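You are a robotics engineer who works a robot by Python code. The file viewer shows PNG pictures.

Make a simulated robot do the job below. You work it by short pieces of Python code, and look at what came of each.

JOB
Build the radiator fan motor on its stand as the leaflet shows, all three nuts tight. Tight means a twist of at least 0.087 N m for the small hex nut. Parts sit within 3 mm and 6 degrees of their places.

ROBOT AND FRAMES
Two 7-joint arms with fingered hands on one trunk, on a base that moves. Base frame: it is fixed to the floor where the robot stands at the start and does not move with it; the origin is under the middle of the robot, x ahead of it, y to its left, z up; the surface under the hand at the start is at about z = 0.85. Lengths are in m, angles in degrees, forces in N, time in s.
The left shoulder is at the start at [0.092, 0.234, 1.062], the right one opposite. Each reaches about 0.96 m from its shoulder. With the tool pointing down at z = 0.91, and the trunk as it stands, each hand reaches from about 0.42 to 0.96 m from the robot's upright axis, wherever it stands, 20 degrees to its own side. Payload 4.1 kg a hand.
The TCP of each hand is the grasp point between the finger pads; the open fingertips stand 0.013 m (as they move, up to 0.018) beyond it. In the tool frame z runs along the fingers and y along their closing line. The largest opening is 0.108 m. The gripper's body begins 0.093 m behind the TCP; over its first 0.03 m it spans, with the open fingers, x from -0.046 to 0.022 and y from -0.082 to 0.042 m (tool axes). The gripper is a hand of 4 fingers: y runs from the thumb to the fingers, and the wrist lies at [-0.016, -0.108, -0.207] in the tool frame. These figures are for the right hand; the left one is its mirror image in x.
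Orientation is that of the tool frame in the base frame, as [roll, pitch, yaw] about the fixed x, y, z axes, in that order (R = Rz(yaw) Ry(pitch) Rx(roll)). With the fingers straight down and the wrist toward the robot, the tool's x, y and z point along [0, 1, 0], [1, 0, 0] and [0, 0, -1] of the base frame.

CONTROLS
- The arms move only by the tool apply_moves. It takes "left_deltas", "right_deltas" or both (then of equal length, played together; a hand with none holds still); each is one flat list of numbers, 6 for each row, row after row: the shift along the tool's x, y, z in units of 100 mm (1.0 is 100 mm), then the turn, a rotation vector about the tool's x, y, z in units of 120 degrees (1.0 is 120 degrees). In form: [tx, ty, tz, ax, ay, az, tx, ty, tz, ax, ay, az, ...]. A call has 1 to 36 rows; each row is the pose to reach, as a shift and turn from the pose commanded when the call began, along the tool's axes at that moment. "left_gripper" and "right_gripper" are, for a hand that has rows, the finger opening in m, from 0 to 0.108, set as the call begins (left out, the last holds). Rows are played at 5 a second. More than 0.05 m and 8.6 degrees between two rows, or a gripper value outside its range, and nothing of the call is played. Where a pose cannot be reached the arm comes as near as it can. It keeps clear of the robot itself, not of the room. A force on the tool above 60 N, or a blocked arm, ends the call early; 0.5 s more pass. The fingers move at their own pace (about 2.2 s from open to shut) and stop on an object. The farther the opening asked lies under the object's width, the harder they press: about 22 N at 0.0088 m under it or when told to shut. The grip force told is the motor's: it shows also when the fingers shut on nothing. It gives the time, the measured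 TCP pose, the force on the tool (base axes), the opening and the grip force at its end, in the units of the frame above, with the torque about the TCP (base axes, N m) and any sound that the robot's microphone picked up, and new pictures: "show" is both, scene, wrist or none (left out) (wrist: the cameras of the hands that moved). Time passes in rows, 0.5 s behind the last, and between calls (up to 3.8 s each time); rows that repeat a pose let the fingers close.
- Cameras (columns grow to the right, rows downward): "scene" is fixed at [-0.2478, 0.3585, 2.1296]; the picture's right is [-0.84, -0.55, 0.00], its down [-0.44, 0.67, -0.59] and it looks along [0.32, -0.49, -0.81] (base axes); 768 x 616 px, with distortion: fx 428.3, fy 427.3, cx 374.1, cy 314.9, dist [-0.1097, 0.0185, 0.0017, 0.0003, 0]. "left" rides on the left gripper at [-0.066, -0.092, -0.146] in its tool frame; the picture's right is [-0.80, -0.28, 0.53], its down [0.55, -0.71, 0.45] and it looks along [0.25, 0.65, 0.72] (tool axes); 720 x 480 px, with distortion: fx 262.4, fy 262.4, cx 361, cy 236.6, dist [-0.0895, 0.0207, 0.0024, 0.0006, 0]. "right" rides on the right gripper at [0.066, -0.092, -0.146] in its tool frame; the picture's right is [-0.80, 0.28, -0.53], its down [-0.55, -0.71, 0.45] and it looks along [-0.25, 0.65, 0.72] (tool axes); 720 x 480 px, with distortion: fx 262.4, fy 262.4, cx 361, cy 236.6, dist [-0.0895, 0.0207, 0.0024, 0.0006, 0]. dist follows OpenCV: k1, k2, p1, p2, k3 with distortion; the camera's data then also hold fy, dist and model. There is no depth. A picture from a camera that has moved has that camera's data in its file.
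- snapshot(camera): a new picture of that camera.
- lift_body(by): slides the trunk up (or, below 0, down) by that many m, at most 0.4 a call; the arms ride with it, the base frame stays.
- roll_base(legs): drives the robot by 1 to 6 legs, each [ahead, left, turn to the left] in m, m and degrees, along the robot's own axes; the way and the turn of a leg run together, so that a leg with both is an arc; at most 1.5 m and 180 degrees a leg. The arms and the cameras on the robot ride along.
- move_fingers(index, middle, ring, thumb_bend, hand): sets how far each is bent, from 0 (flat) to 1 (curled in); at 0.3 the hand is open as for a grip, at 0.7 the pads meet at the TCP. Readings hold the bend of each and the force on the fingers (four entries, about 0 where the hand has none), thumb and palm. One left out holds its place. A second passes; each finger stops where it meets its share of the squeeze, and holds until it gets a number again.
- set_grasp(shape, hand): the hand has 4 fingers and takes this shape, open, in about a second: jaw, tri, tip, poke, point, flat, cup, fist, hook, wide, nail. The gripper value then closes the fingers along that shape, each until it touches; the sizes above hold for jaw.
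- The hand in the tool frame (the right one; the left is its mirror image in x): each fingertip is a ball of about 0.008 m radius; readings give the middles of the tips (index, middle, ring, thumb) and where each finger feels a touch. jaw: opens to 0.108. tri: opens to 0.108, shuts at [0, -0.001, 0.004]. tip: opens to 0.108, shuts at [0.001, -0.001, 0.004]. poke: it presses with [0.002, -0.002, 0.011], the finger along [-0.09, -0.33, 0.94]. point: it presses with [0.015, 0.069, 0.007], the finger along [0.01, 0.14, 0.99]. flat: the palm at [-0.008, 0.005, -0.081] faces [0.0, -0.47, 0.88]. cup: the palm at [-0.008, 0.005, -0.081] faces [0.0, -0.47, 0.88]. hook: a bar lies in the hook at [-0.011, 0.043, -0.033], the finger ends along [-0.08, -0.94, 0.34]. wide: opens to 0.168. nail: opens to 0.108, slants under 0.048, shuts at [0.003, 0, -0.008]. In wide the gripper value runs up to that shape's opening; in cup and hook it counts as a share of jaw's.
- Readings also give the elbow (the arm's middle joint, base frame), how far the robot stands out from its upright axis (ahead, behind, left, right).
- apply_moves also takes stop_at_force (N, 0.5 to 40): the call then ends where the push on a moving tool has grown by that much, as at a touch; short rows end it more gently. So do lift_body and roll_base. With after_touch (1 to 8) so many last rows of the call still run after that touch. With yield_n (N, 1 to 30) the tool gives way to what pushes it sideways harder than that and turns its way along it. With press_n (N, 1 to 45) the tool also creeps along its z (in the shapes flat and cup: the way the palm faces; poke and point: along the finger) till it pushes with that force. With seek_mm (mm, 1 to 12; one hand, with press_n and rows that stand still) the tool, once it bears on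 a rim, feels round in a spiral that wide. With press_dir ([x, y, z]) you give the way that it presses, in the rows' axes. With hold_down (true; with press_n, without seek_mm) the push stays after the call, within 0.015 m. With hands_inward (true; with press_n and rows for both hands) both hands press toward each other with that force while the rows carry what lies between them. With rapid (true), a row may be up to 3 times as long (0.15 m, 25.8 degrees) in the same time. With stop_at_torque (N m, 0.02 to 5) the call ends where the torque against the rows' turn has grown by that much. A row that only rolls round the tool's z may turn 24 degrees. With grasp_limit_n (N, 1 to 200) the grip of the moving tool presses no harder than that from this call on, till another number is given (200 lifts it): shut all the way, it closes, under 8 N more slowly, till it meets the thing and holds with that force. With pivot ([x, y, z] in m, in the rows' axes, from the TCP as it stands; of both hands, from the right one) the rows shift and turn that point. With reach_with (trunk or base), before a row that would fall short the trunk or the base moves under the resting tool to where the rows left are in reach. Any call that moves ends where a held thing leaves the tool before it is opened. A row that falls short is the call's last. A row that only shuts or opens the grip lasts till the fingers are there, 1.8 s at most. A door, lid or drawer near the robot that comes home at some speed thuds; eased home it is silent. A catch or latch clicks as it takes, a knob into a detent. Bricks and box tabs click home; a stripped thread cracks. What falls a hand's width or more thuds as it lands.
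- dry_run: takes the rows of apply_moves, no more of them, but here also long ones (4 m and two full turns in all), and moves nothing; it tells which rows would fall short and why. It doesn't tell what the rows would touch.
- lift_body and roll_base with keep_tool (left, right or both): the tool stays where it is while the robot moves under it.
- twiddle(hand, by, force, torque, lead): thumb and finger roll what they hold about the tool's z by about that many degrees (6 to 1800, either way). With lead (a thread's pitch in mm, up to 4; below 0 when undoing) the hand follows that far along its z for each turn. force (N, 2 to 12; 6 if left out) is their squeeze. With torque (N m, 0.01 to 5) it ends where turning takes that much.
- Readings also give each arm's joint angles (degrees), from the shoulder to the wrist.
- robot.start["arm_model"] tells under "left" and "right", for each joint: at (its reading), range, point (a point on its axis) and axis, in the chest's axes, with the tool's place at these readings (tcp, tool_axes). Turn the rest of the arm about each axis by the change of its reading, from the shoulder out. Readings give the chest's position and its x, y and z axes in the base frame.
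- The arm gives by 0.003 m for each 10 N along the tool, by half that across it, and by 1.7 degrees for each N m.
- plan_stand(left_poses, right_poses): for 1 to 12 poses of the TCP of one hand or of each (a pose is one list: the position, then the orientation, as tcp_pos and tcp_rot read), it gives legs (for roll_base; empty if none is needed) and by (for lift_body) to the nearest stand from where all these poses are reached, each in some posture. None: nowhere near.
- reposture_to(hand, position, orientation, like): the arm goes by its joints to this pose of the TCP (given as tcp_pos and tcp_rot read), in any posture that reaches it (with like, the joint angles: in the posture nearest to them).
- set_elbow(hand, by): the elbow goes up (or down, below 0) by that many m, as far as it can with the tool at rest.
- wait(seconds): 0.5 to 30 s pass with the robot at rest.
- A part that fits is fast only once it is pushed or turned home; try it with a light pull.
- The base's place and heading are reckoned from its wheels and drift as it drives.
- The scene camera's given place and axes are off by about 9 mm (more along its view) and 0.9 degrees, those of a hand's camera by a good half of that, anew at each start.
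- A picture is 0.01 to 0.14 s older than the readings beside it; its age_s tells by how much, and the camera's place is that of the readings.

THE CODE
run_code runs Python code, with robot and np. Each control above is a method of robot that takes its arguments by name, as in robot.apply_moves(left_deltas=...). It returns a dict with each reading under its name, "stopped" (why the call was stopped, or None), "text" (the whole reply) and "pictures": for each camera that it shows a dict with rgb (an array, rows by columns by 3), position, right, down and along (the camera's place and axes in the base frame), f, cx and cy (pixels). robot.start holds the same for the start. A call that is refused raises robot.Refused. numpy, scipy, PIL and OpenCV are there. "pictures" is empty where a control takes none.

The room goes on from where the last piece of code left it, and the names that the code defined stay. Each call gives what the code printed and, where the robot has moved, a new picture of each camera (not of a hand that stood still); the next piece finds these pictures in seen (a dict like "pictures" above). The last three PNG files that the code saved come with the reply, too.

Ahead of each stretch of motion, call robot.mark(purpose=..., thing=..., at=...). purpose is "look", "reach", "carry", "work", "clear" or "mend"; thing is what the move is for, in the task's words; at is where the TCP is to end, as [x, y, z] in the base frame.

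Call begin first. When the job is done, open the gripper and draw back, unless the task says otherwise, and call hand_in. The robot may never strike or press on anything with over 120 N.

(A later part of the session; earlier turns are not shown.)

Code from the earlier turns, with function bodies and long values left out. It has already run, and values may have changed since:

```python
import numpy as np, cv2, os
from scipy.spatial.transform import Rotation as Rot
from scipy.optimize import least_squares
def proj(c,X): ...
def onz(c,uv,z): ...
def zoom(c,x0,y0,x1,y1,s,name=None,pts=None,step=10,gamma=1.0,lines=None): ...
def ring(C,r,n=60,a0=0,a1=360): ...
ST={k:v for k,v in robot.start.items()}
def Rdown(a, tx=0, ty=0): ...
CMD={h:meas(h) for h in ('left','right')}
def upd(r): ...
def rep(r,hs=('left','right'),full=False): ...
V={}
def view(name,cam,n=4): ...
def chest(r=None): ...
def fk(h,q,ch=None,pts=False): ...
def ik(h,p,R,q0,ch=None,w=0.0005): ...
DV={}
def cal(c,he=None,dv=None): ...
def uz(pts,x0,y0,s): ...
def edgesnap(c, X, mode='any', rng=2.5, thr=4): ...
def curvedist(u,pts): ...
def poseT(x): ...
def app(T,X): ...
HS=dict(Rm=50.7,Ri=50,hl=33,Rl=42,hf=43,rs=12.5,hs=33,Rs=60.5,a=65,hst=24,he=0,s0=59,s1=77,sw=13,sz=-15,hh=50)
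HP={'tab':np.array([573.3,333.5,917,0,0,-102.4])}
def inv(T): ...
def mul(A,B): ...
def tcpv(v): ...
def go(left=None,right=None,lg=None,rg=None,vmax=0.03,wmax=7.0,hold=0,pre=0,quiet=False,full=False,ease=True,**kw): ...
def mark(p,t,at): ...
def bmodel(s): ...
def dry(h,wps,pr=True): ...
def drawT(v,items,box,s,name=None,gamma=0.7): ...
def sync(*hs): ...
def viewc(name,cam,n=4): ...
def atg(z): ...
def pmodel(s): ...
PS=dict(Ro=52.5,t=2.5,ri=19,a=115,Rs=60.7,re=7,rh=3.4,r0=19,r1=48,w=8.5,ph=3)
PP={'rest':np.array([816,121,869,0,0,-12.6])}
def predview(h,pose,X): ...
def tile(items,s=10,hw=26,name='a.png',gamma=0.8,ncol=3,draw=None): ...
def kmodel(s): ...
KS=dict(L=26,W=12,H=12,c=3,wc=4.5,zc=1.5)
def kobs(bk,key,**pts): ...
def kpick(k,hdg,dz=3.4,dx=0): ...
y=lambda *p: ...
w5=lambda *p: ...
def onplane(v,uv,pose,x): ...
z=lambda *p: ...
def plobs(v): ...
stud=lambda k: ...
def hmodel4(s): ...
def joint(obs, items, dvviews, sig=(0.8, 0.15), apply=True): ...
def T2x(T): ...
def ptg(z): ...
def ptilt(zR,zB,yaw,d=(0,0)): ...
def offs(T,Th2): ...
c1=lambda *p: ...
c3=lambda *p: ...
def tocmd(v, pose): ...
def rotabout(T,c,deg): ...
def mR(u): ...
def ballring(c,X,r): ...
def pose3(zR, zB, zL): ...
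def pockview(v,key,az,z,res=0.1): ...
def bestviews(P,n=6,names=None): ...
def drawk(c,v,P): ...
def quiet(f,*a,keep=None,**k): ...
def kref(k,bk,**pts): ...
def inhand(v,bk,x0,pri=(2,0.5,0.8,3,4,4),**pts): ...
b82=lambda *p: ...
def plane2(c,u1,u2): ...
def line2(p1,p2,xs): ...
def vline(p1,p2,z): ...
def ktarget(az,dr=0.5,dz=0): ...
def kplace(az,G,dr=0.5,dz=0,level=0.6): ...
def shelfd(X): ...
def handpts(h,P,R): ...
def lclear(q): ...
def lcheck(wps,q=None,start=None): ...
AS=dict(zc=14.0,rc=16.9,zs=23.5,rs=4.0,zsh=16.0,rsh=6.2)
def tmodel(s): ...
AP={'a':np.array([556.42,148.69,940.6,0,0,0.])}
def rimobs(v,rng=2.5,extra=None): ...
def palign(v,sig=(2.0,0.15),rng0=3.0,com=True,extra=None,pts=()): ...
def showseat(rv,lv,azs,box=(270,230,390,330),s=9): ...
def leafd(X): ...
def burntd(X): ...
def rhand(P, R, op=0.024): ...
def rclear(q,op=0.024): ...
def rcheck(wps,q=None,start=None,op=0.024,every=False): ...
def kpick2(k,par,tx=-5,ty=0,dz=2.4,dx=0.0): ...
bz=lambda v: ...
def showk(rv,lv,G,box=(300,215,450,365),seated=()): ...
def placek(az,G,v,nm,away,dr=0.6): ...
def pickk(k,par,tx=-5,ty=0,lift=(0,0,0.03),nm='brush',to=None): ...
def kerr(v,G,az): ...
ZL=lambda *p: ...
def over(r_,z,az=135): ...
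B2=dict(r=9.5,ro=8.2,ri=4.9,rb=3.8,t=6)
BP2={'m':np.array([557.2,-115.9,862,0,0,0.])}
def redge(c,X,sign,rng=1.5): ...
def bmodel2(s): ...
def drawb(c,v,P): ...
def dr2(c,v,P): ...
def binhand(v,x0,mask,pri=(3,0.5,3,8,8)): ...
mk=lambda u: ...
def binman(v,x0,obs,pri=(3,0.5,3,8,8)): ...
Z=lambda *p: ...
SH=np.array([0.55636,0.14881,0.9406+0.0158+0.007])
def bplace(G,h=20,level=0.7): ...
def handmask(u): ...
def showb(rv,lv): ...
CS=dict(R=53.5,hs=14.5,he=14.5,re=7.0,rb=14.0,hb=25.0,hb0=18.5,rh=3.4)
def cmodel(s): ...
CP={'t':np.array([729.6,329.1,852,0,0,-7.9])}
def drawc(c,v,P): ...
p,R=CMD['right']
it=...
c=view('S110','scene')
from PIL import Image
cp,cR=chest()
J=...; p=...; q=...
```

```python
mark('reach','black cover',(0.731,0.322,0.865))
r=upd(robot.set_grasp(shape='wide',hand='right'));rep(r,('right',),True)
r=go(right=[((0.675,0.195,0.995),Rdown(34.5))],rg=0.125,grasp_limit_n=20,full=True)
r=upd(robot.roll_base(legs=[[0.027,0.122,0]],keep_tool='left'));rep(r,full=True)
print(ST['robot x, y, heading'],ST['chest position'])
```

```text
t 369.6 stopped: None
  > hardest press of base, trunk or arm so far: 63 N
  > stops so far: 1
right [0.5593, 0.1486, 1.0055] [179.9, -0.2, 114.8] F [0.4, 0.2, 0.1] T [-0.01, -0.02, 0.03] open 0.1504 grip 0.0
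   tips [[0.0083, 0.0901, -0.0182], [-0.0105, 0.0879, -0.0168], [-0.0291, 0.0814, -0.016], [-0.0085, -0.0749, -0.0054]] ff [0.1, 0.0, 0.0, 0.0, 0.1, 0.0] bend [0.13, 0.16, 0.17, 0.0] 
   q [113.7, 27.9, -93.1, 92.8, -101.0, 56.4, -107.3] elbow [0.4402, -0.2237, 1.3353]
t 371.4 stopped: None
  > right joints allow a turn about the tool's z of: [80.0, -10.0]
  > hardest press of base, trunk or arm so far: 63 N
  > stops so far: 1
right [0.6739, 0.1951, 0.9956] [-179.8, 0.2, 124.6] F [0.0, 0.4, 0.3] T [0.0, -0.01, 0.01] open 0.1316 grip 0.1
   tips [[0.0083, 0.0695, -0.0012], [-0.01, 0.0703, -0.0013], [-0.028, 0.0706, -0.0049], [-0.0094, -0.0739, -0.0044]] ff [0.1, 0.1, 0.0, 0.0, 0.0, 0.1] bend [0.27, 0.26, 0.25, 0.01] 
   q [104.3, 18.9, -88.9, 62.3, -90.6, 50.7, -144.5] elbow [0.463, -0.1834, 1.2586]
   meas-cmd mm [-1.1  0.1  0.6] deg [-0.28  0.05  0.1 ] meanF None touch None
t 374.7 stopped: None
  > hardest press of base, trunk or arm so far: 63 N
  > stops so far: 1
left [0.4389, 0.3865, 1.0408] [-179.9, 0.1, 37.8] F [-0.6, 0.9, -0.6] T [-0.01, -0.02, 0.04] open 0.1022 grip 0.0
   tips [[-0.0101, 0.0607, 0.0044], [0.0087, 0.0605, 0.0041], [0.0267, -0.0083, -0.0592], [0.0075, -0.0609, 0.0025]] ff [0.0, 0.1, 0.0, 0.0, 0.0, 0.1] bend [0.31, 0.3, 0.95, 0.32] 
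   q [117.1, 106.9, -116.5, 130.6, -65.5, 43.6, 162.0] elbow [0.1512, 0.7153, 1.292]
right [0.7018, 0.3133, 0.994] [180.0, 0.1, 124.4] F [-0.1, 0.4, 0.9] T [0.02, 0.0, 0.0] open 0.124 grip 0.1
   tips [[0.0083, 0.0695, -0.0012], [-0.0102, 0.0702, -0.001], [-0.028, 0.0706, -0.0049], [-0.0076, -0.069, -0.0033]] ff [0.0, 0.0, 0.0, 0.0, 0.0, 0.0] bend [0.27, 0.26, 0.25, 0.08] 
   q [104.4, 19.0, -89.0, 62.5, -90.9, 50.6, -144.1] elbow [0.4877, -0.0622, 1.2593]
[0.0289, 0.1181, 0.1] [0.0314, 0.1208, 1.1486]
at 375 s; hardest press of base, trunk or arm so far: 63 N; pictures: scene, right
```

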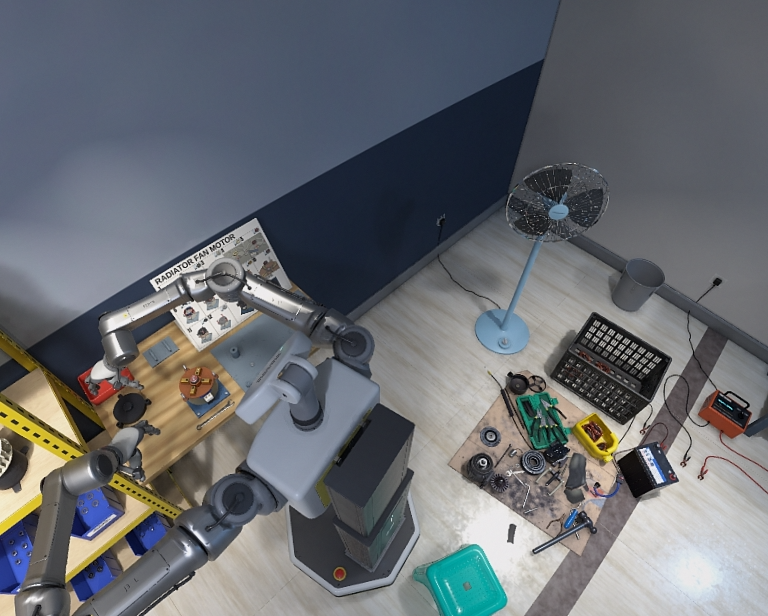

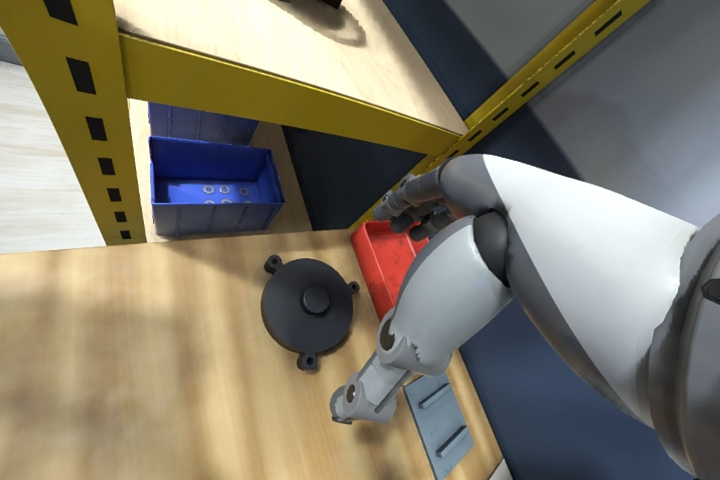

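```python
sync('left','right');print(CMD['left'][0],CMD['right'][0],Rot.from_matrix(CMD['left'][1]).as_euler('xyz',degrees=True),Rot.from_matrix(CMD['right'][1]).as_euler('xyz',degrees=True))
viewc('R110','right');viewc('L110','left');DV['L110']=DV['L106'].copy();print(DV['L106'],DV.get('L109'))
CF_=['bot','top','boss','eA','eB','eC','ehA','ehB','ehC']
drawT('R110',[(cmodel,CS,poseT(CP['t']),CF_)],(245,240,375,380),7,'a.png')
drawT('L110',[(pmodel,PS,poseT(PP['in']),['out']),(hmodel4,HS,poseT(HP['f']),['studA','studB','studC']),(tmodel,AS,poseT(AP['a']),['com'])],(325,105,420,195),10,'b.png')
Image.fromarray(V['L110']['rgb']).save('c.png')
```

```text
[0.4384 0.3871 1.0404] [0.7016 0.3128 0.9955] [-179.7827    0.1235   37.8215] [179.9012   0.1778 124.4976]
[-3.7785  0.4906  0.2334  0.0648  0.0228 -0.0513] [-3.7785  0.4906  0.2334  0.0648  0.0228 -0.0513]
at 375 s; hardest press of base, trunk or arm so far: 63 N; pictures: scene, a.png, b.png, c.png
```

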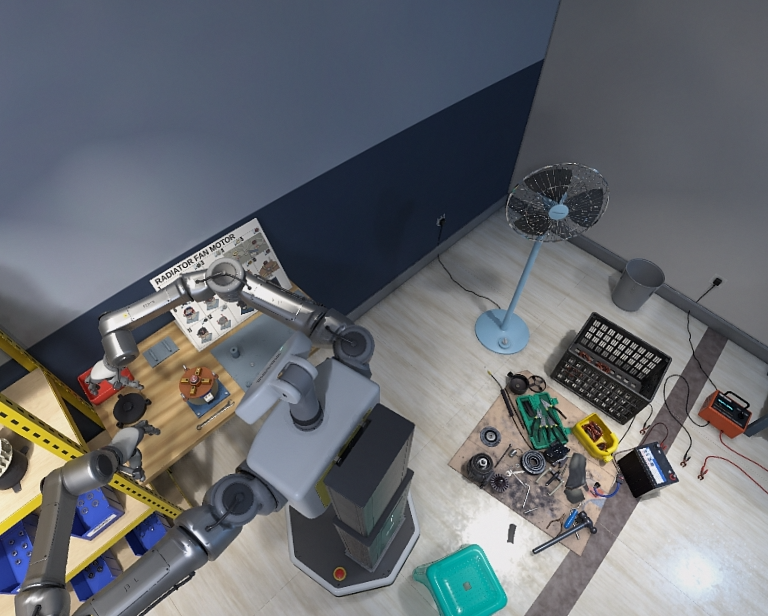

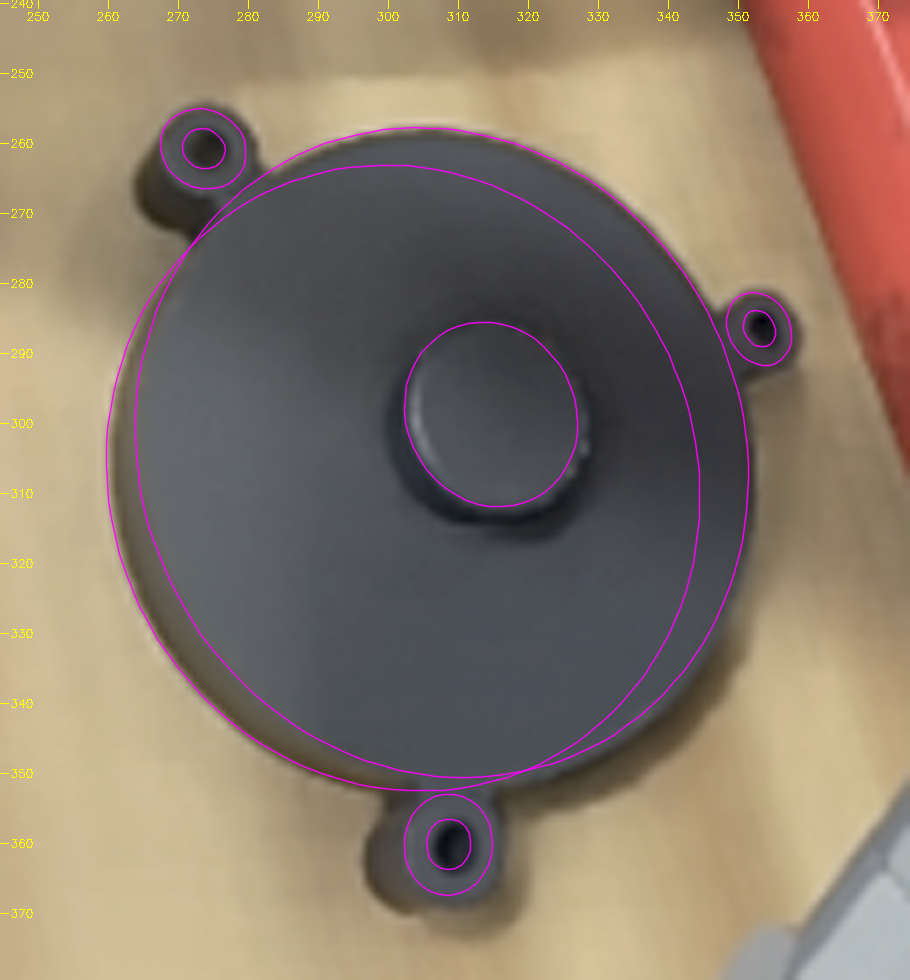

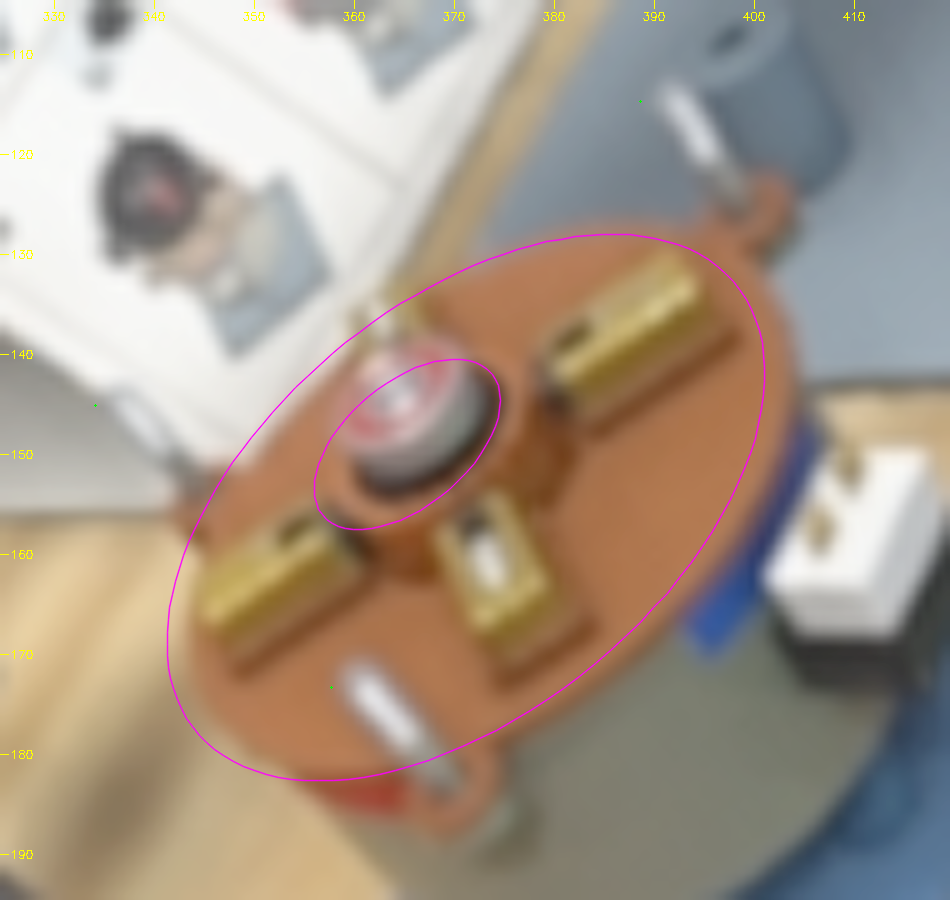

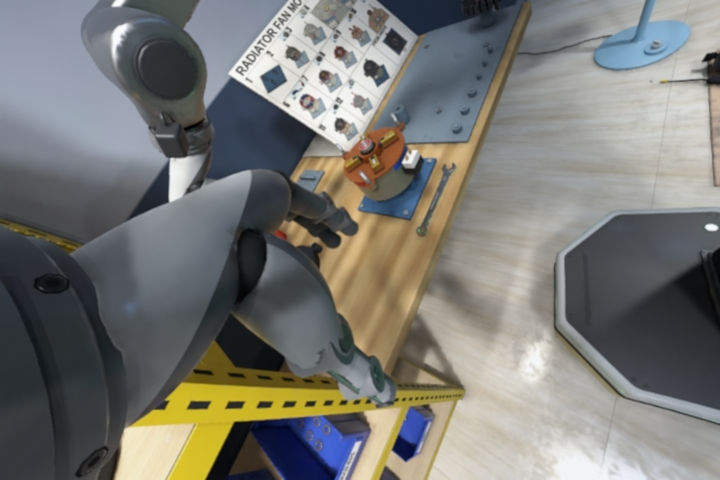

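```python
def reg(v,ref,roi,zf,sig=(4,0.3)):
    # align view v to view ref by tracked corners whose depth is given by zf (height of the surface)
    g0=cv2.cvtColor(V[ref]['rgb'],cv2.COLOR_RGB2GRAY);g1=cv2.cvtColor(V[v]['rgb'],cv2.COLOR_RGB2GRAY)
    Xs=[];us=[]
    for (x0,y0,x1,y1),z in zip(roi,zf):
        m=np.zeros_like(g0);m[y0:y1,x0:x1]=255
        p=cv2.goodFeaturesToTrack(g0,40,0.02,4,mask=m)
        q,st,er=cv2.calcOpticalFlowPyrLK(g0,g1,p,None,winSize=(11,11),maxLevel=2);ok=st.ravel()==1
        Xs.append(onz(cal(ref),p[ok,0],z).reshape(-1,3));us.append(q[ok,0])
    X=np.vstack(Xs);u=np.vstack(us);d0=DV.get(v,np.zeros(6)).copy()
    f=lambda x:np.r_[((proj(cal(V[v],None,x),X)-u)/0.2).ravel(),(x-d0)/np.array([sig[0]]*3+[sig[1]]*3)]
    s=least_squares(f,d0,loss='soft_l1');DV[v]=s.x;print(v,np.round(s.x,2),'n',len(X),'med',np.median(np.abs(s.fun[:-6]))*0.2)
reg('L110','L109',[(340,120,405,190),(355,185,455,240),(440,60,490,140),(590,20,690,90)],[0.948,0.856,0.86,0.02])
drawT('L110',[(pmodel,PS,poseT(PP['in']),['out']),(hmodel4,HS,poseT(HP['f']),['studA','studB','studC']),(tmodel,AS,poseT(AP['a']),['com'])],(325,105,420,195),10,'b.png')
# cover in right view
def cobs(v,T,rng=2.0,feats=('eA','eB','eC','ehA','ehB','ehC','top','bot','boss'),mask=None):
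    c=cal(v);M=cmodel(CS);o={}
    for f in feats:
        u=edgesnap(c,app(T,M[f]/1000),'any',rng,10)
        if mask is not None and len(u): u=u[mask(u)]
        o[f]=u
    return o
back=lambda *p:uz(np.array(p,float).reshape(-1,2),245,240,7)
hs={'hA':back(451,844)[0],'hB':back(206,148)[0],'hC':back(762,327)[0]}
for k,u in hs.items(): print(k,np.round(onz(cal('R110'),u,0.8513+0.0165),4),np.round(app(poseT(CP['t']),cmodel(CS)[k]/1000),4))
```

```text
L110 [-1.63  2.82  0.7  -0.03 -0.23  0.01] n 139 med 0.2256526516386188
hA [0.6944 0.2771 0.8678] [0.6941 0.2773 0.8678]
hB [0.7093 0.3862 0.8678] [0.7089 0.3863 0.8677]
hC [0.7877 0.3201 0.8678] [0.7871 0.3202 0.8677]
at 375 s; hardest press of base, trunk or arm so far: 63 N; pictures: b.png
```

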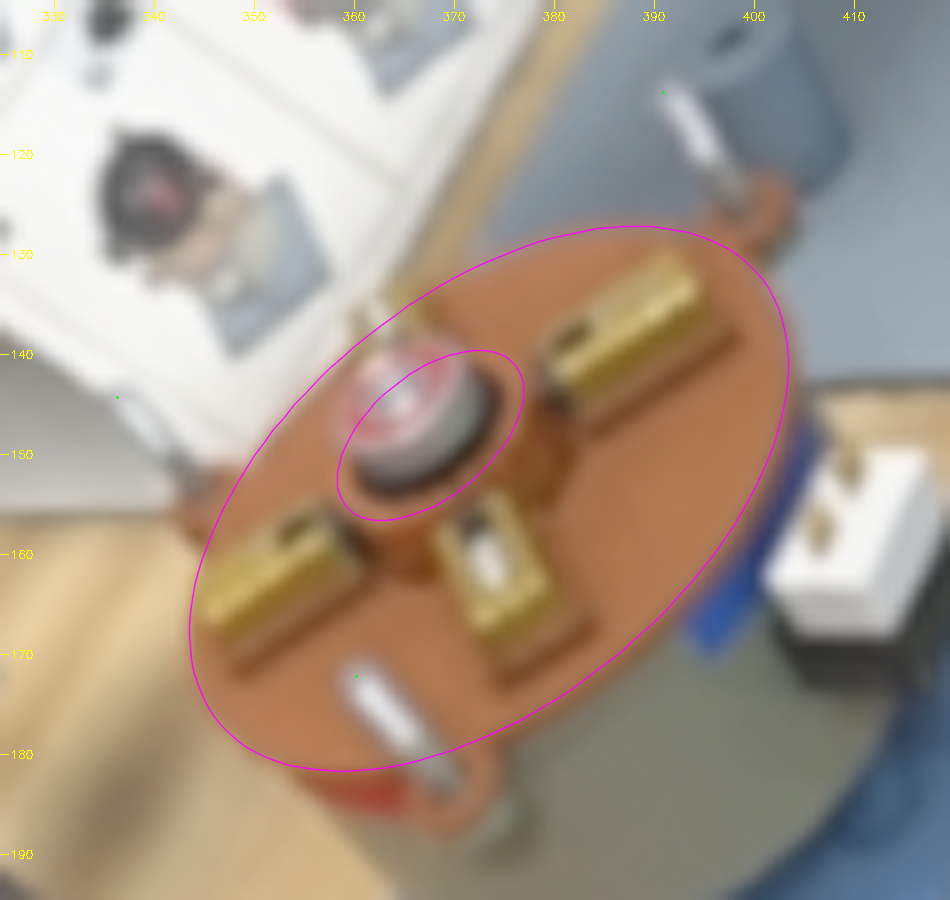

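```python
Rg=Rdown(34.5);pg=np.array([0.7273,0.3283,0.866])+0.007*Rg[:,0]
mark('reach','black cover',pg)
print(pg);dry('right',[(pg+[0,0,0.05],Rg),(pg,Rg)])
r=go(right=[(pg+[-0.002,-0.002,0.06],Rg),(pg+[0,0,0.025],Rg),(pg,Rg)],vmax=0.022,hold=1,full=True)
viewc('R111','right')
drawT('R111',[(cmodel,CS,poseT(CP['t']),CF_)],(240,170,470,400),4,'a.png')
```

```text
[0.7233 0.3341 0.866 ]
every row is in reach
t 376.7 stopped: None
  > right joints allow a turn about the tool's z of: [60.0, -10.0]
  > hardest press of base, trunk or arm so far: 63 N
  > stops so far: 1
right [0.724, 0.3326, 0.8652] [180.0, 0.1, 124.4] F [-0.3, -0.2, -0.2] T [0.01, 0.01, 0.01] open 0.124 grip 0.0
   tips [[0.0083, 0.0695, -0.0012], [-0.0102, 0.0702, -0.001], [-0.028, 0.0706, -0.0049], [-0.0076, -0.069, -0.0033]] ff [0.0, 0.0, 0.0, 0.0, 0.0, 0.0] bend [0.27, 0.26, 0.25, 0.08] 
   q [94.4, 9.3, -92.9, 50.5, -95.7, 42.3, -146.4] elbow [0.4925, -0.0265, 1.1719]
   meas-cmd mm [ 0.7 -1.5 -0.8] deg [-0.08 -0.06 -0.1 ] meanF None touch None
at 377 s; hardest press of base, trunk or arm so far: 63 N; pictures: scene, right, a.png
```

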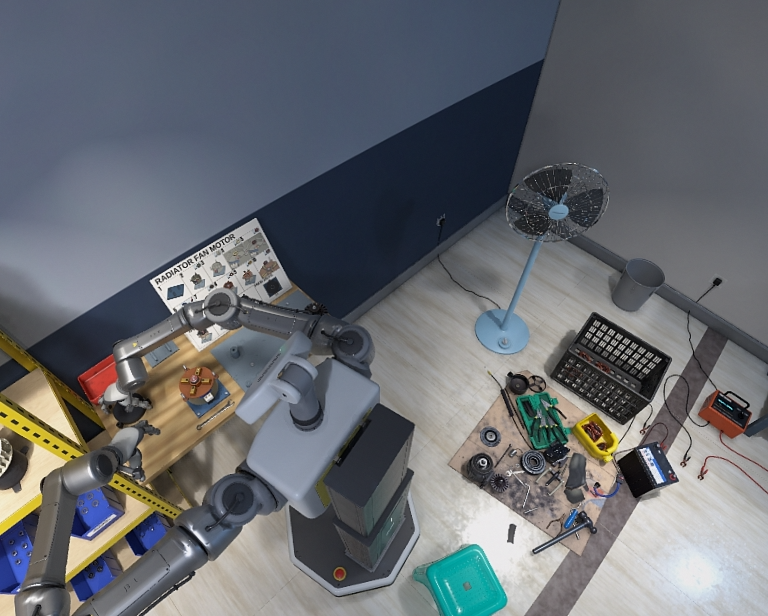

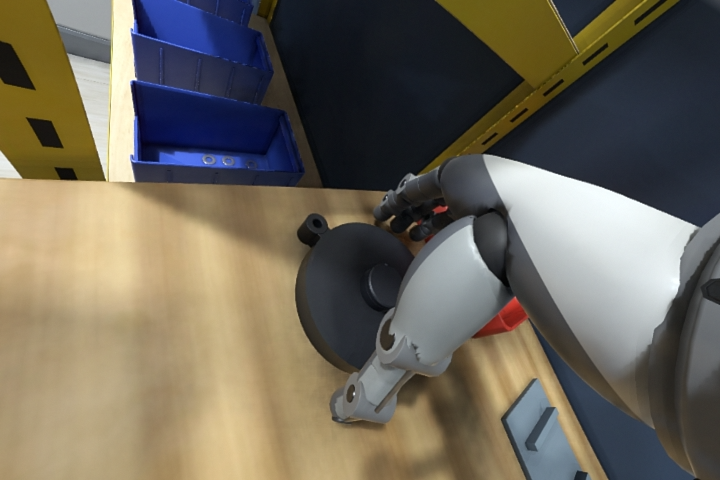

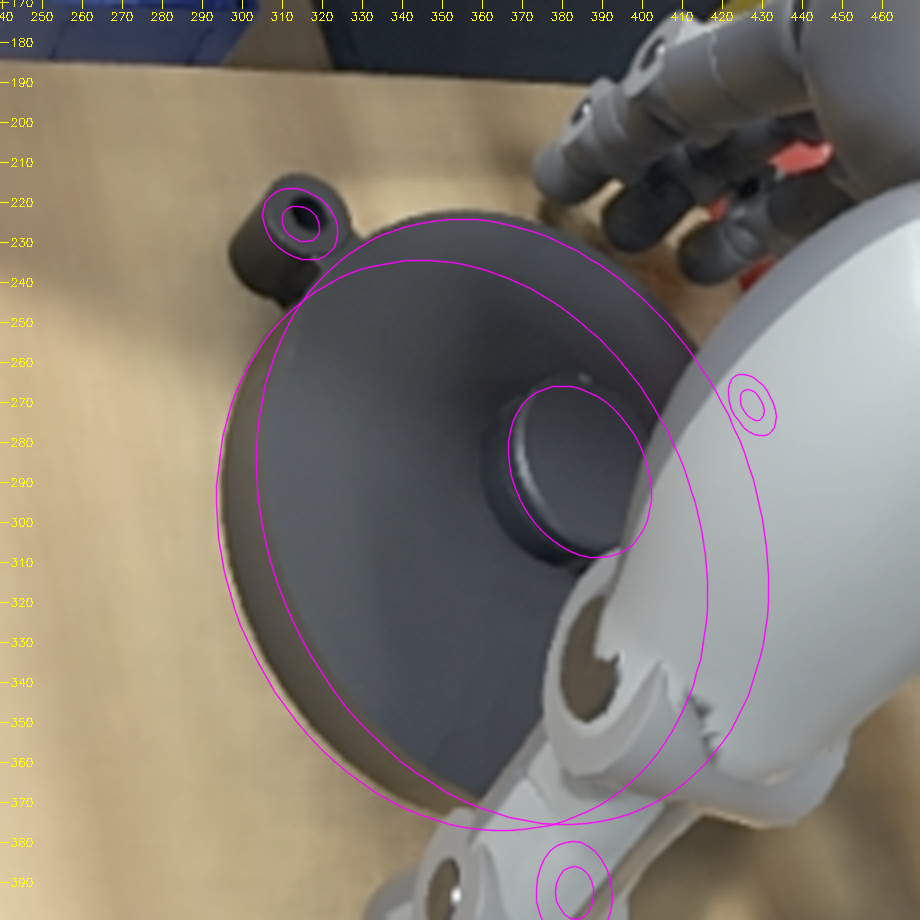

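```python
def wmask(u):
    poly=np.array([(368,212),(400,170),(440,150),(720,150),(720,480),(600,480),(440,400),(390,430),(328,425),(330,388),(358,368),(372,335),(378,312),(393,300),(402,272),(414,252),(408,240),(385,232),(372,222)],np.int32)
    return np.array([cv2.pointPolygonTest(poly,(float(a),float(b)),True)<-1.5 for a,b in u],bool)
def silh(c,T,r,z0,z1,ctr=(0,0),n=90):
    # outline of a cylinder: convex hull of both rings in the image
    X=np.vstack([ring((ctr[0],ctr[1],z0),r,n),ring((ctr[0],ctr[1],z1),r,n)])/1000;X=app(T,X);u=proj(c,X)
    h=cv2.convexHull(u.astype(np.float32),returnPoints=False).ravel();return X[np.r_[h,h[0]]]
def densify(X,d=0.002):
    out=[X[0]]
    for a,b in zip(X[:-1],X[1:]):
        k=max(1,int(round(np.linalg.norm(b-a)/d)));out+=[a+(b-a)*(i+1)/k for i in range(k)]
    return np.array(out)
def coverfit(v,T0,mask,pri=(3,3,3,0.2,0.2,2),rng0=3.5,ears='B',holes={},show=None,thr=12):
    c=cal(v);x0=T2x(T0);x=x0.copy();M=cmodel(CS)
    def curves(T):
        C={'sk':densify(silh(c,T,CS['R'],0,CS['hs']))}
        for e in ears: C['e'+e]=densify(silh(c,T,CS['re'],0,CS['he'],M['h'+e][:2],30),0.001)
        return C
    for it in range(4):
        T=poseT(x);C=curves(T);O={}
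        hull={k:proj(c,X).astype(np.float32) for k,X in C.items()}
        for e in 'ABC':
            if 'e'+e not in hull: hull['e'+e]=proj(c,silh(c,T,CS['re'],0,CS['he'],M['h'+e][:2],30)).astype(np.float32)
        for k,X in C.items():
            u=edgesnap(c,X,'any',rng0 if it<2 else 1.5,thr)
            if len(u)==0: continue
            ok=mask(u) if mask else np.ones(len(u),bool)
            for k2,hh in hull.items():
                if k2!=k: ok&=np.array([cv2.pointPolygonTest(hh,(float(a),float(b)),True)<-3.5 for a,b in u])
            if ok.sum()>3: O[k]=u[ok]
        def res(x,det=False):
            T=poseT(x);C=curves(T);o=[]
            for k,u in O.items():
                e=curvedist(proj(c,C[k]),u)
                if det: print(' ',k,len(e),'mean %.2f rms %.2f'%(e.mean(),e.std()),end=';')
                e=e/0.3;o.append(min(1,np.sqrt(20/len(e)))*np.sign(e)*np.sqrt(2*np.log1p(e*e/2)))
            for k,u in holes.items():
                e=proj(c,app(T,M[k]/1000))-np.array(u)
                if det: print(' ',k,np.round(e,1),end=';')
                o.append(e/0.3)
            return np.r_[np.concatenate(o),(x-x0)/np.array(pri)]
        s=least_squares(res,x,x_scale='jac');x=s.x
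    res(x,True);print('\n',v,np.round(x,2),'+-',np.round(np.sqrt(np.diag(np.linalg.pinv(s.jac.T@s.jac))),2))
    if show: zoom(V[v],*show[0],show[1],show[2],pts=np.vstack(list(O.values())),lines=[proj(c,X) for X in curves(poseT(x)).values()]+[proj(c,app(poseT(x),M[k]/1000)) for k in ['boss']+['eh'+e for e in ears]],gamma=0.7)
    return x
x110=coverfit('R110',poseT(CP['t']),None,ears='ABC',holes=hs)
x111=coverfit('R111',poseT(x110),wmask,pri=(3,3,3,0.15,0.15,0.2),holes={'hB':uz(np.array([[305,218.]]),240,170,4)[0]},show=((280,200,430,390),5,'a.png'))
Tc_in=mul(inv(tcpv('R111')),poseT(x111));print(np.round(Tc_in[0]*1000,1))
```

```text
sk 154 mean 0.23 rms 0.17;  eA 31 mean -0.44 rms 0.35;  eB 36 mean -0.28 rms 0.34;  eC 25 mean -0.40 rms 0.25;  hA [0.2 1.3];  hB [-0.  -0.3];  hC [0.9 0.4];
 R110 [725.35 327.38 855.49  -0.12  -0.01  -8.01] +- [0.13 0.06 0.27 0.18 0.16 0.11]
  sk 80 mean 0.11 rms 0.19;  eB 29 mean -0.27 rms 0.25;  hB [-0.7 -1. ];
 R111 [726.79 328.98 853.85  -0.22   0.04  -7.37] +- [0.16 0.1  0.33 0.14 0.14 0.12]
[-6.2 -0.  12.1]
at 377 s; hardest press of base, trunk or arm so far: 63 N; pictures: a.png
```

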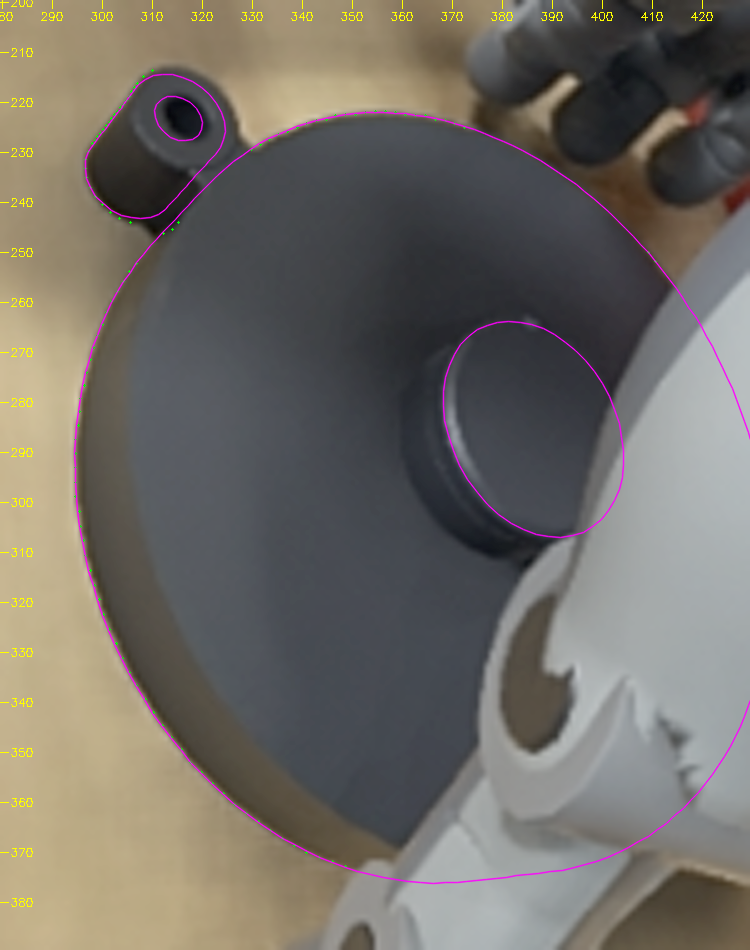

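```python
def ccurves(c,T,S,ears):
    M=cmodel(S);C={'sk':densify(silh(c,T,S['R'],0,S['hs']))}
    for e in ears: C['e'+e]=densify(silh(c,T,S['re'],0,S['he'],M['h'+e][:2],30),0.001)
    return C
def cedges(c,T,S,ears,mask,rng,thr=12):
    C=ccurves(c,T,S,'ABC');hull={k:proj(c,X).astype(np.float32) for k,X in C.items()};O={}
    for k in ['sk']+['e'+e for e in ears]:
        u=edgesnap(c,C[k],'any',rng,thr)
        if len(u)==0: continue
        ok=mask(u) if mask else np.ones(len(u),bool)
        for k2,hh in hull.items():
            if k2!=k: ok&=np.array([cv2.pointPolygonTest(hh,(float(a),float(b)),True)<-3.5 for a,b in u])
        if ok.sum()>3: O[k]=u[ok]
    return O
OO={'R110':cedges(cal('R110'),poseT(x110),CS,'ABC',None,2.0,8),'R111':cedges(cal('R111'),poseT(x111),CS,'B',wmask,2.0,8)}
HH={'R110':hs,'R111':{'hB':uz(np.array([[305,218.]]),240,170,4)[0]}}
fs=['R','hs','re','he']
def res(x,det=False):
    S=dict(CS);S.update(zip(fs,x[:4]));T=poseT([x[4],x[5],x[6],0,0,x[7]]);o=[];M=cmodel(S)
    for i,v in enumerate(OO):
        c=cal(V[v],None,x[8+6*i:14+6*i]);C=ccurves(c,T,S,'ABC')
        for k,u in OO[v].items():
            e=curvedist(proj(c,C[k]),u)
            if det: print(v,k,len(e),'mean %.2f rms %.2f'%(e.mean(),e.std()))
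            e=e/0.3;o.append(min(1,np.sqrt(25/len(e)))*np.sign(e)*np.sqrt(2*np.log1p(e*e/2)))
        for k,u in HH[v].items():
            e=proj(c,app(T,M[k]/1000))-u
            if det: print(v,k,np.round(e,1))
            o.append(e/0.3)
    return np.r_[np.concatenate(o),(x[6]-851.3)/1.0,x[8:]/np.tile([0.8]*3+[0.12]*3,2)]
s=least_squares(res,np.r_[[CS[k] for k in fs],727.2,328.3,851.3,-7.8,np.zeros(12)],x_scale='jac');res(s.x,True);print(np.round(s.x,2));print(np.round(np.sqrt(np.diag(np.linalg.pinv(s.jac.T@s.jac))),2))
S2=dict(CS);S2.update(zip(fs,s.x[:4]));T=poseT([*s.x[4:7],0,0,s.x[7]]);ims=[]
for i,(v,box,sc) in enumerate((('R110',(255,245,365,375),7),('R111',(285,205,415,387),5))):
    c=cal(V[v],None,s.x[8+6*i:14+6*i]);M=cmodel(S2)
    ims.append(zoom(V[v],*box,sc,pts=np.vstack(list(OO[v].values())),lines=[proj(c,X) for X in ccurves(c,T,S2,'ABC').values()]+[proj(c,app(T,M[k]/1000)) for k in ['boss','ehA','ehB','ehC','eB','top']],gamma=0.6))
Image.fromarray(np.hstack(ims)).save('a.png');xs_=s.x.copy()
```

```text
R110 sk 158 mean 0.04 rms 0.14
R110 eA 37 mean -0.03 rms 0.82
R110 eB 38 mean 0.00 rms 0.12
R110 eC 25 mean 0.07 rms 0.14
R110 hA [0.6 0.5]
R110 hB [0.5 0.3]
R110 hC [0.4 0.5]
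R111 sk 86 mean -0.01 rms 0.18
R111 eB 34 mean 0.08 rms 0.71
R111 hB [ 0.6 -0.6]
[ 52.22  16.59   7.83  16.43 727.68 328.18 852.09  -7.75   0.32   0.67  -0.03   0.01  -0.04   0.02  -0.32  -0.67  -0.47   0.02   0.06  -0.02]
[0.1  0.32 0.08 0.26 0.6  0.58 0.54 0.12 0.58 0.58 0.53 0.11 0.1  0.11 0.58 0.58 0.53 0.11 0.11 0.11]
at 377 s; hardest press of base, trunk or arm so far: 63 N; pictures: a.png
```

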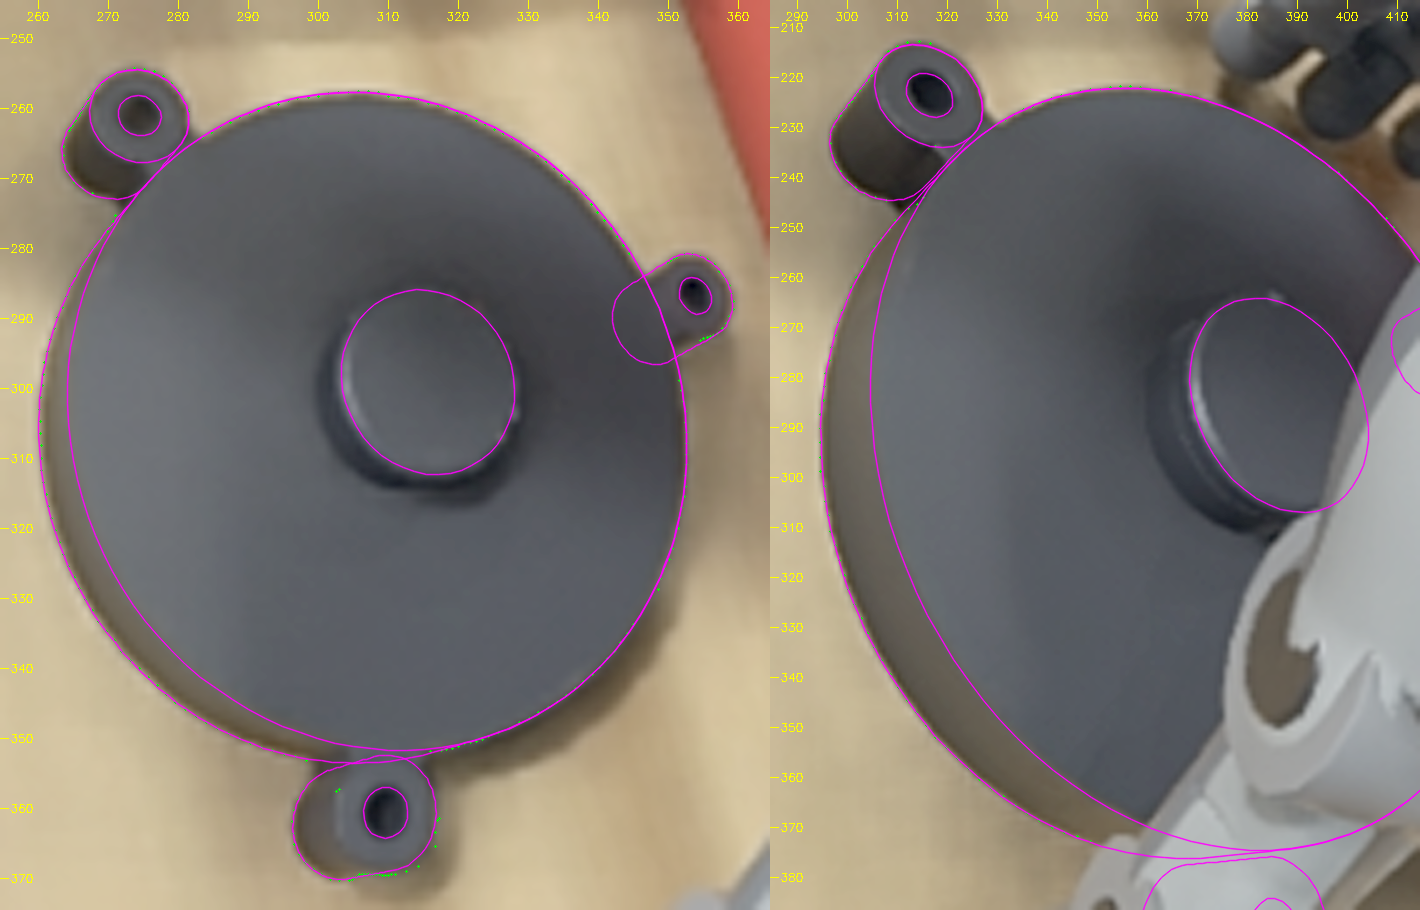

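```python
CS.update(S2);CP['t']=np.r_[xs_[4:7],0,0,xs_[7]];DV['R110']=xs_[8:14];DV['R111']=xs_[14:20]
print(np.round(mul(inv(tcpv('R111')),poseT(CP['t']))[0]*1000,1))
r=go(right=[CMD['right']],hold=3,rg=0.085,grasp_limit_n=20,full=True)
viewc('R112','right');DV['R112']=DV['R111'].copy()
drawT('R112',[(cmodel,CS,poseT(CP['t']),CF_)],(270,180,450,420),4,'a.png')
```

```text
[-7.   0.9 13.4]
t 378.8 stopped: None
  > right joints allow a turn about the tool's z of: [60.0, -10.0]
  > hardest press of base, trunk or arm so far: 63 N
  > stops so far: 1
right [0.7227, 0.3338, 0.8662] [-180.0, 0.2, 124.5] F [-0.8, 0.2, 1.3] T [-0.11, 0.14, 0.02] open 0.0996 grip 20.1
   tips [[0.0095, 0.0538, 0.0053], [-0.0098, 0.0578, 0.0038], [-0.0269, 0.0549, 0.0006], [-0.0071, -0.058, 0.0025]] ff [10.6, 7.1, 2.3, 0.0, 19.4, 0.1] bend [0.35, 0.33, 0.35, 0.31] 
   q [94.5, 9.2, -92.8, 50.3, -95.4, 42.6, -146.6] elbow [0.4925, -0.0265, 1.1719]
   meas-cmd mm [-0.6 -0.3  0.2] deg [-0.16 -0.11  0.  ] meanF [0.07, 0.3, 0.19] touch [[0.0077, 0.0488, 0.0016], [-0.009, 0.0521, 0.0041], [-0.0244, 0.0497, 0.0001], [-0.0064, -0.0515, -0.0008]]
at 379 s; hardest press of base, trunk or arm so far: 63 N; pictures: scene, right, a.png
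```

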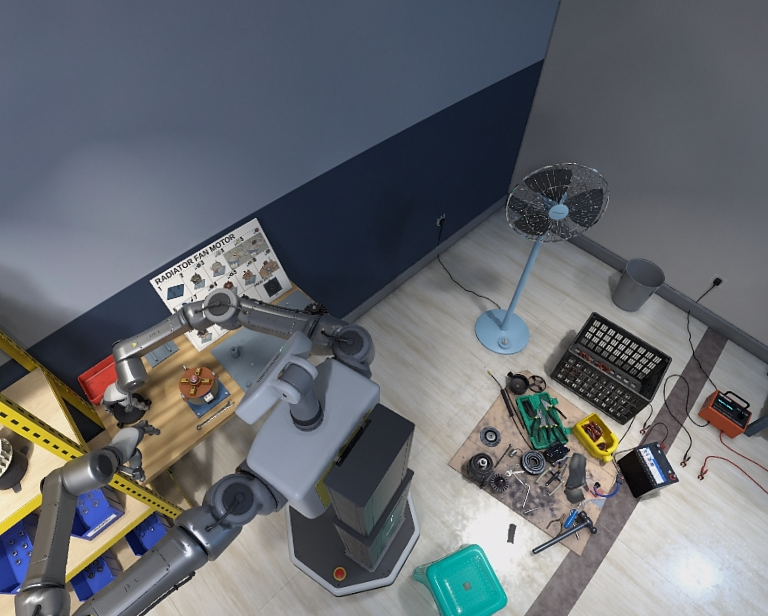

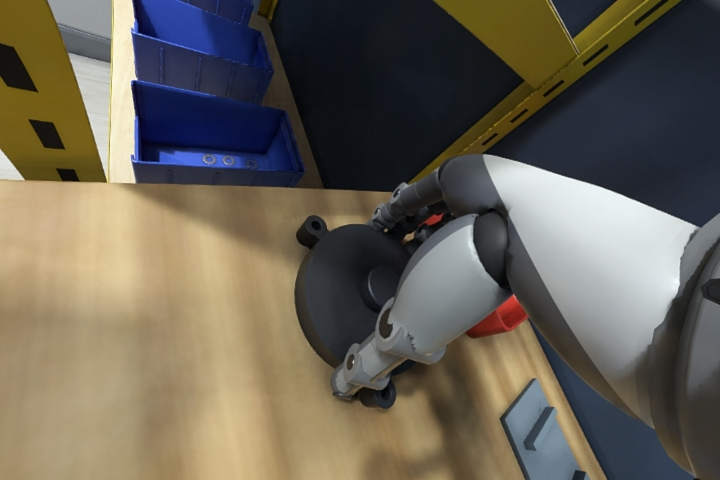

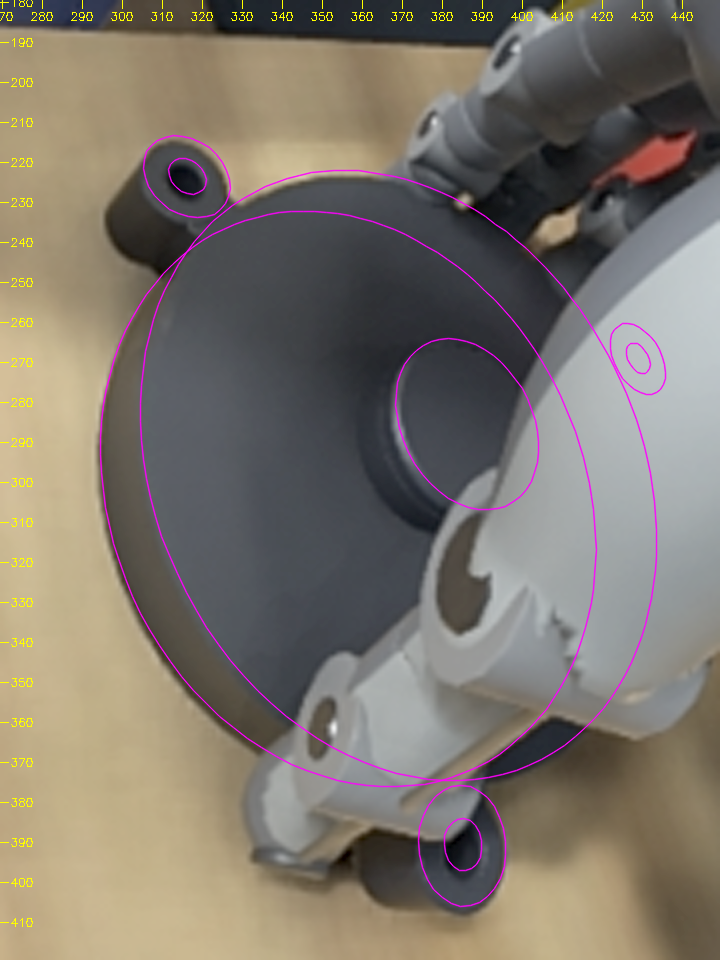

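```python
mark('carry','black cover',(0.553,0.154,0.954))
p0=CMD['right'][0].copy()
r=go(right=[(p0+[0,0,0.022],Rg)],vmax=0.006,hold=2,full=True)
viewc('R113','right');DV['R113']=DV['R111'].copy()
Tc0=mul(inv(tcpv('R111')),poseT(CP['t']))
drawT('R113',[(cmodel,CS,mul(tcpv('R113'),Tc0),CF_)],(270,180,450,420),4,'a.png')
```

```text
t 380.7 stopped: None
  > right joints allow a turn about the tool's z of: [70.0, -10.0]
  > hardest press of base, trunk or arm so far: 63 N
  > stops so far: 1
right [0.7245, 0.3354, 0.8868] [180.0, 0.2, 124.5] F [-1.2, -0.4, -1.2] T [-0.01, 0.0, 0.01] open 0.0998 grip 20.0
   tips [[0.0095, 0.0538, 0.0053], [-0.0098, 0.0578, 0.0038], [-0.0269, 0.0549, 0.0006], [-0.0071, -0.058, 0.0025]] ff [10.2, 7.2, 2.4, 0.0, 18.9, 0.0] bend [0.35, 0.33, 0.35, 0.31] 
   q [96.0, 10.1, -91.9, 51.3, -94.6, 43.8, -146.8] elbow [0.4934, -0.0245, 1.1836]
   meas-cmd mm [ 1.2  1.3 -1.2] deg [-0.16 -0.11  0.  ] meanF [-0.1, 0.02, -1.57] touch [[0.0078, 0.0481, 0.0021], [-0.0091, 0.0516, 0.0046], [-0.0247, 0.0497, -0.0001], [-0.0066, -0.0524, -0.0007]]
at 381 s; hardest press of base, trunk or arm so far: 63 N; pictures: scene, right, a.png
```

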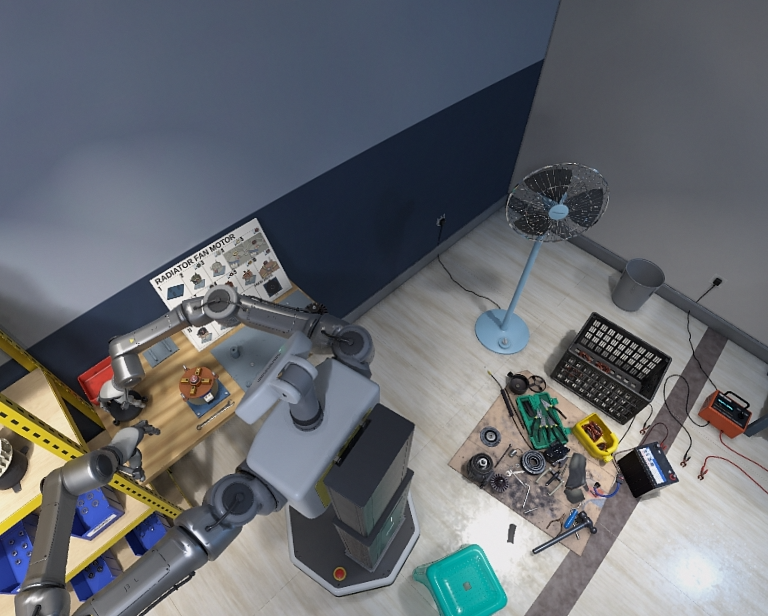

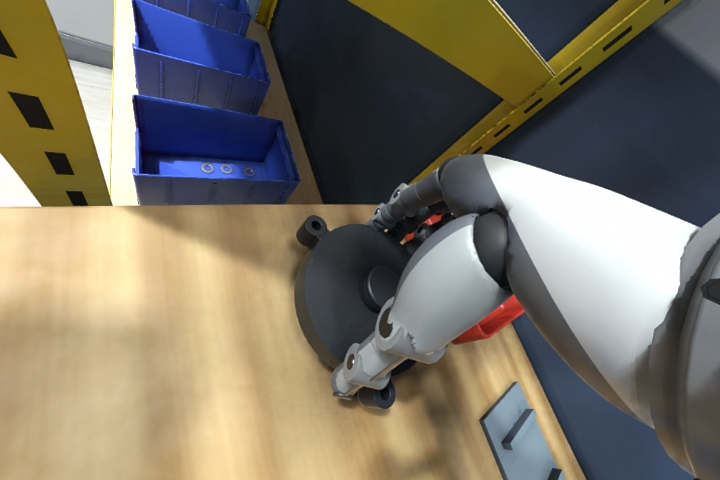

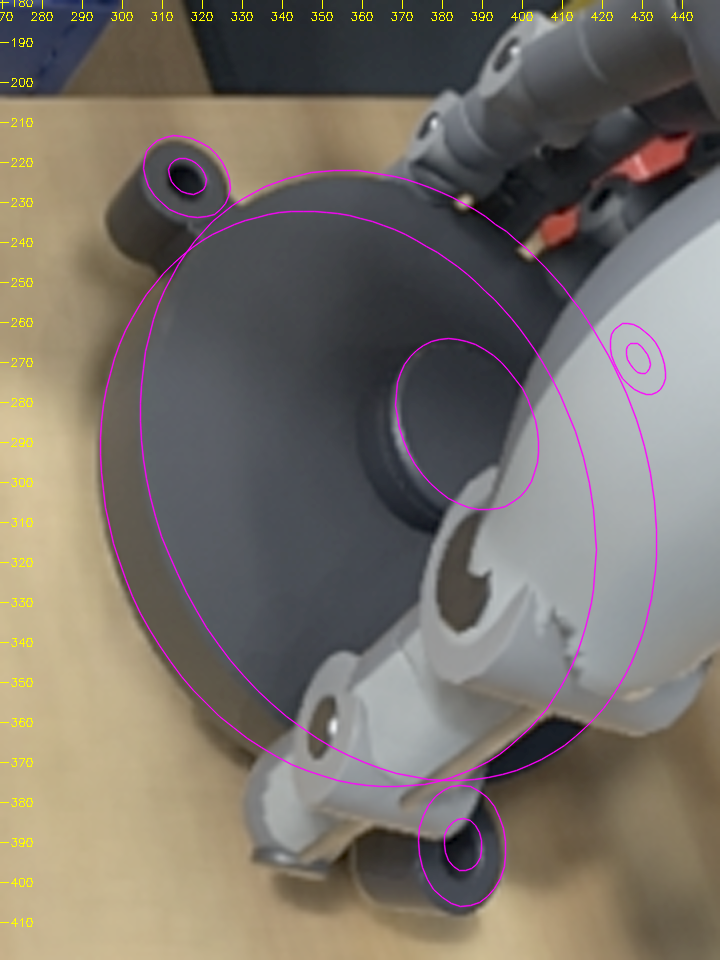

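```python
def wmask(u):
    poly=np.array([(364,224),(378,205),(400,178),(440,150),(720,150),(720,480),(600,480),(447,360),(412,358),(392,374),(388,388),(378,391),(360,388),(352,401),(330,398),(328,378),(340,362),(348,342),(362,342),(373,331),(375,310),(390,295),(402,272),(412,256),(402,246),(385,236),(372,229)],np.int32)
    return np.array([cv2.pointPolygonTest(poly,(float(a),float(b)),True)<-1.5 for a,b in u],bool)
Th=mul(tcpv('R112'),Tc0)
x112=coverfit('R112',Th,wmask,pri=(2,2,1.5,1.5,1.5,2),ears='AB',rng0=2.5,show=((285,205,425,415),5,'a.png'))
Tin=mul(inv(tcpv('R112')),poseT(x112));print(np.round(Tin[0]*1000,1))
x113=coverfit('R113',mul(tcpv('R113'),Tin),wmask,pri=(2,2,1.5,1.5,1.5,2),ears='AB',rng0=2.0,show=((285,205,425,415),5,'b.png'),thr=8)
Tin2=mul(inv(tcpv('R113')),poseT(x113));print(np.round(Tin2[0]*1000,1))
```

```text
sk 67 mean -0.04 rms 0.15;  eA 52 mean 0.02 rms 0.36;  eB 63 mean -0.08 rms 0.17;
 R112 [726.94 327.46 851.54   0.46   0.24  -7.3 ] +- [0.09 0.05 0.21 0.35 0.4  0.22]
[-7.1 -0.1 14. ]
  sk 59 mean -0.13 rms 0.28;  eA 52 mean 0.25 rms 0.49;  eB 63 mean -0.02 rms 0.19;
 R113 [727.18 327.55 873.34   1.11  -0.22  -7.08] +- [0.11 0.05 0.18 0.38 0.4  0.24]
[-7.2  0.1 14.2]
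at 381 s; hardest press of base, trunk or arm so far: 63 N; pictures: a.png, b.png
```

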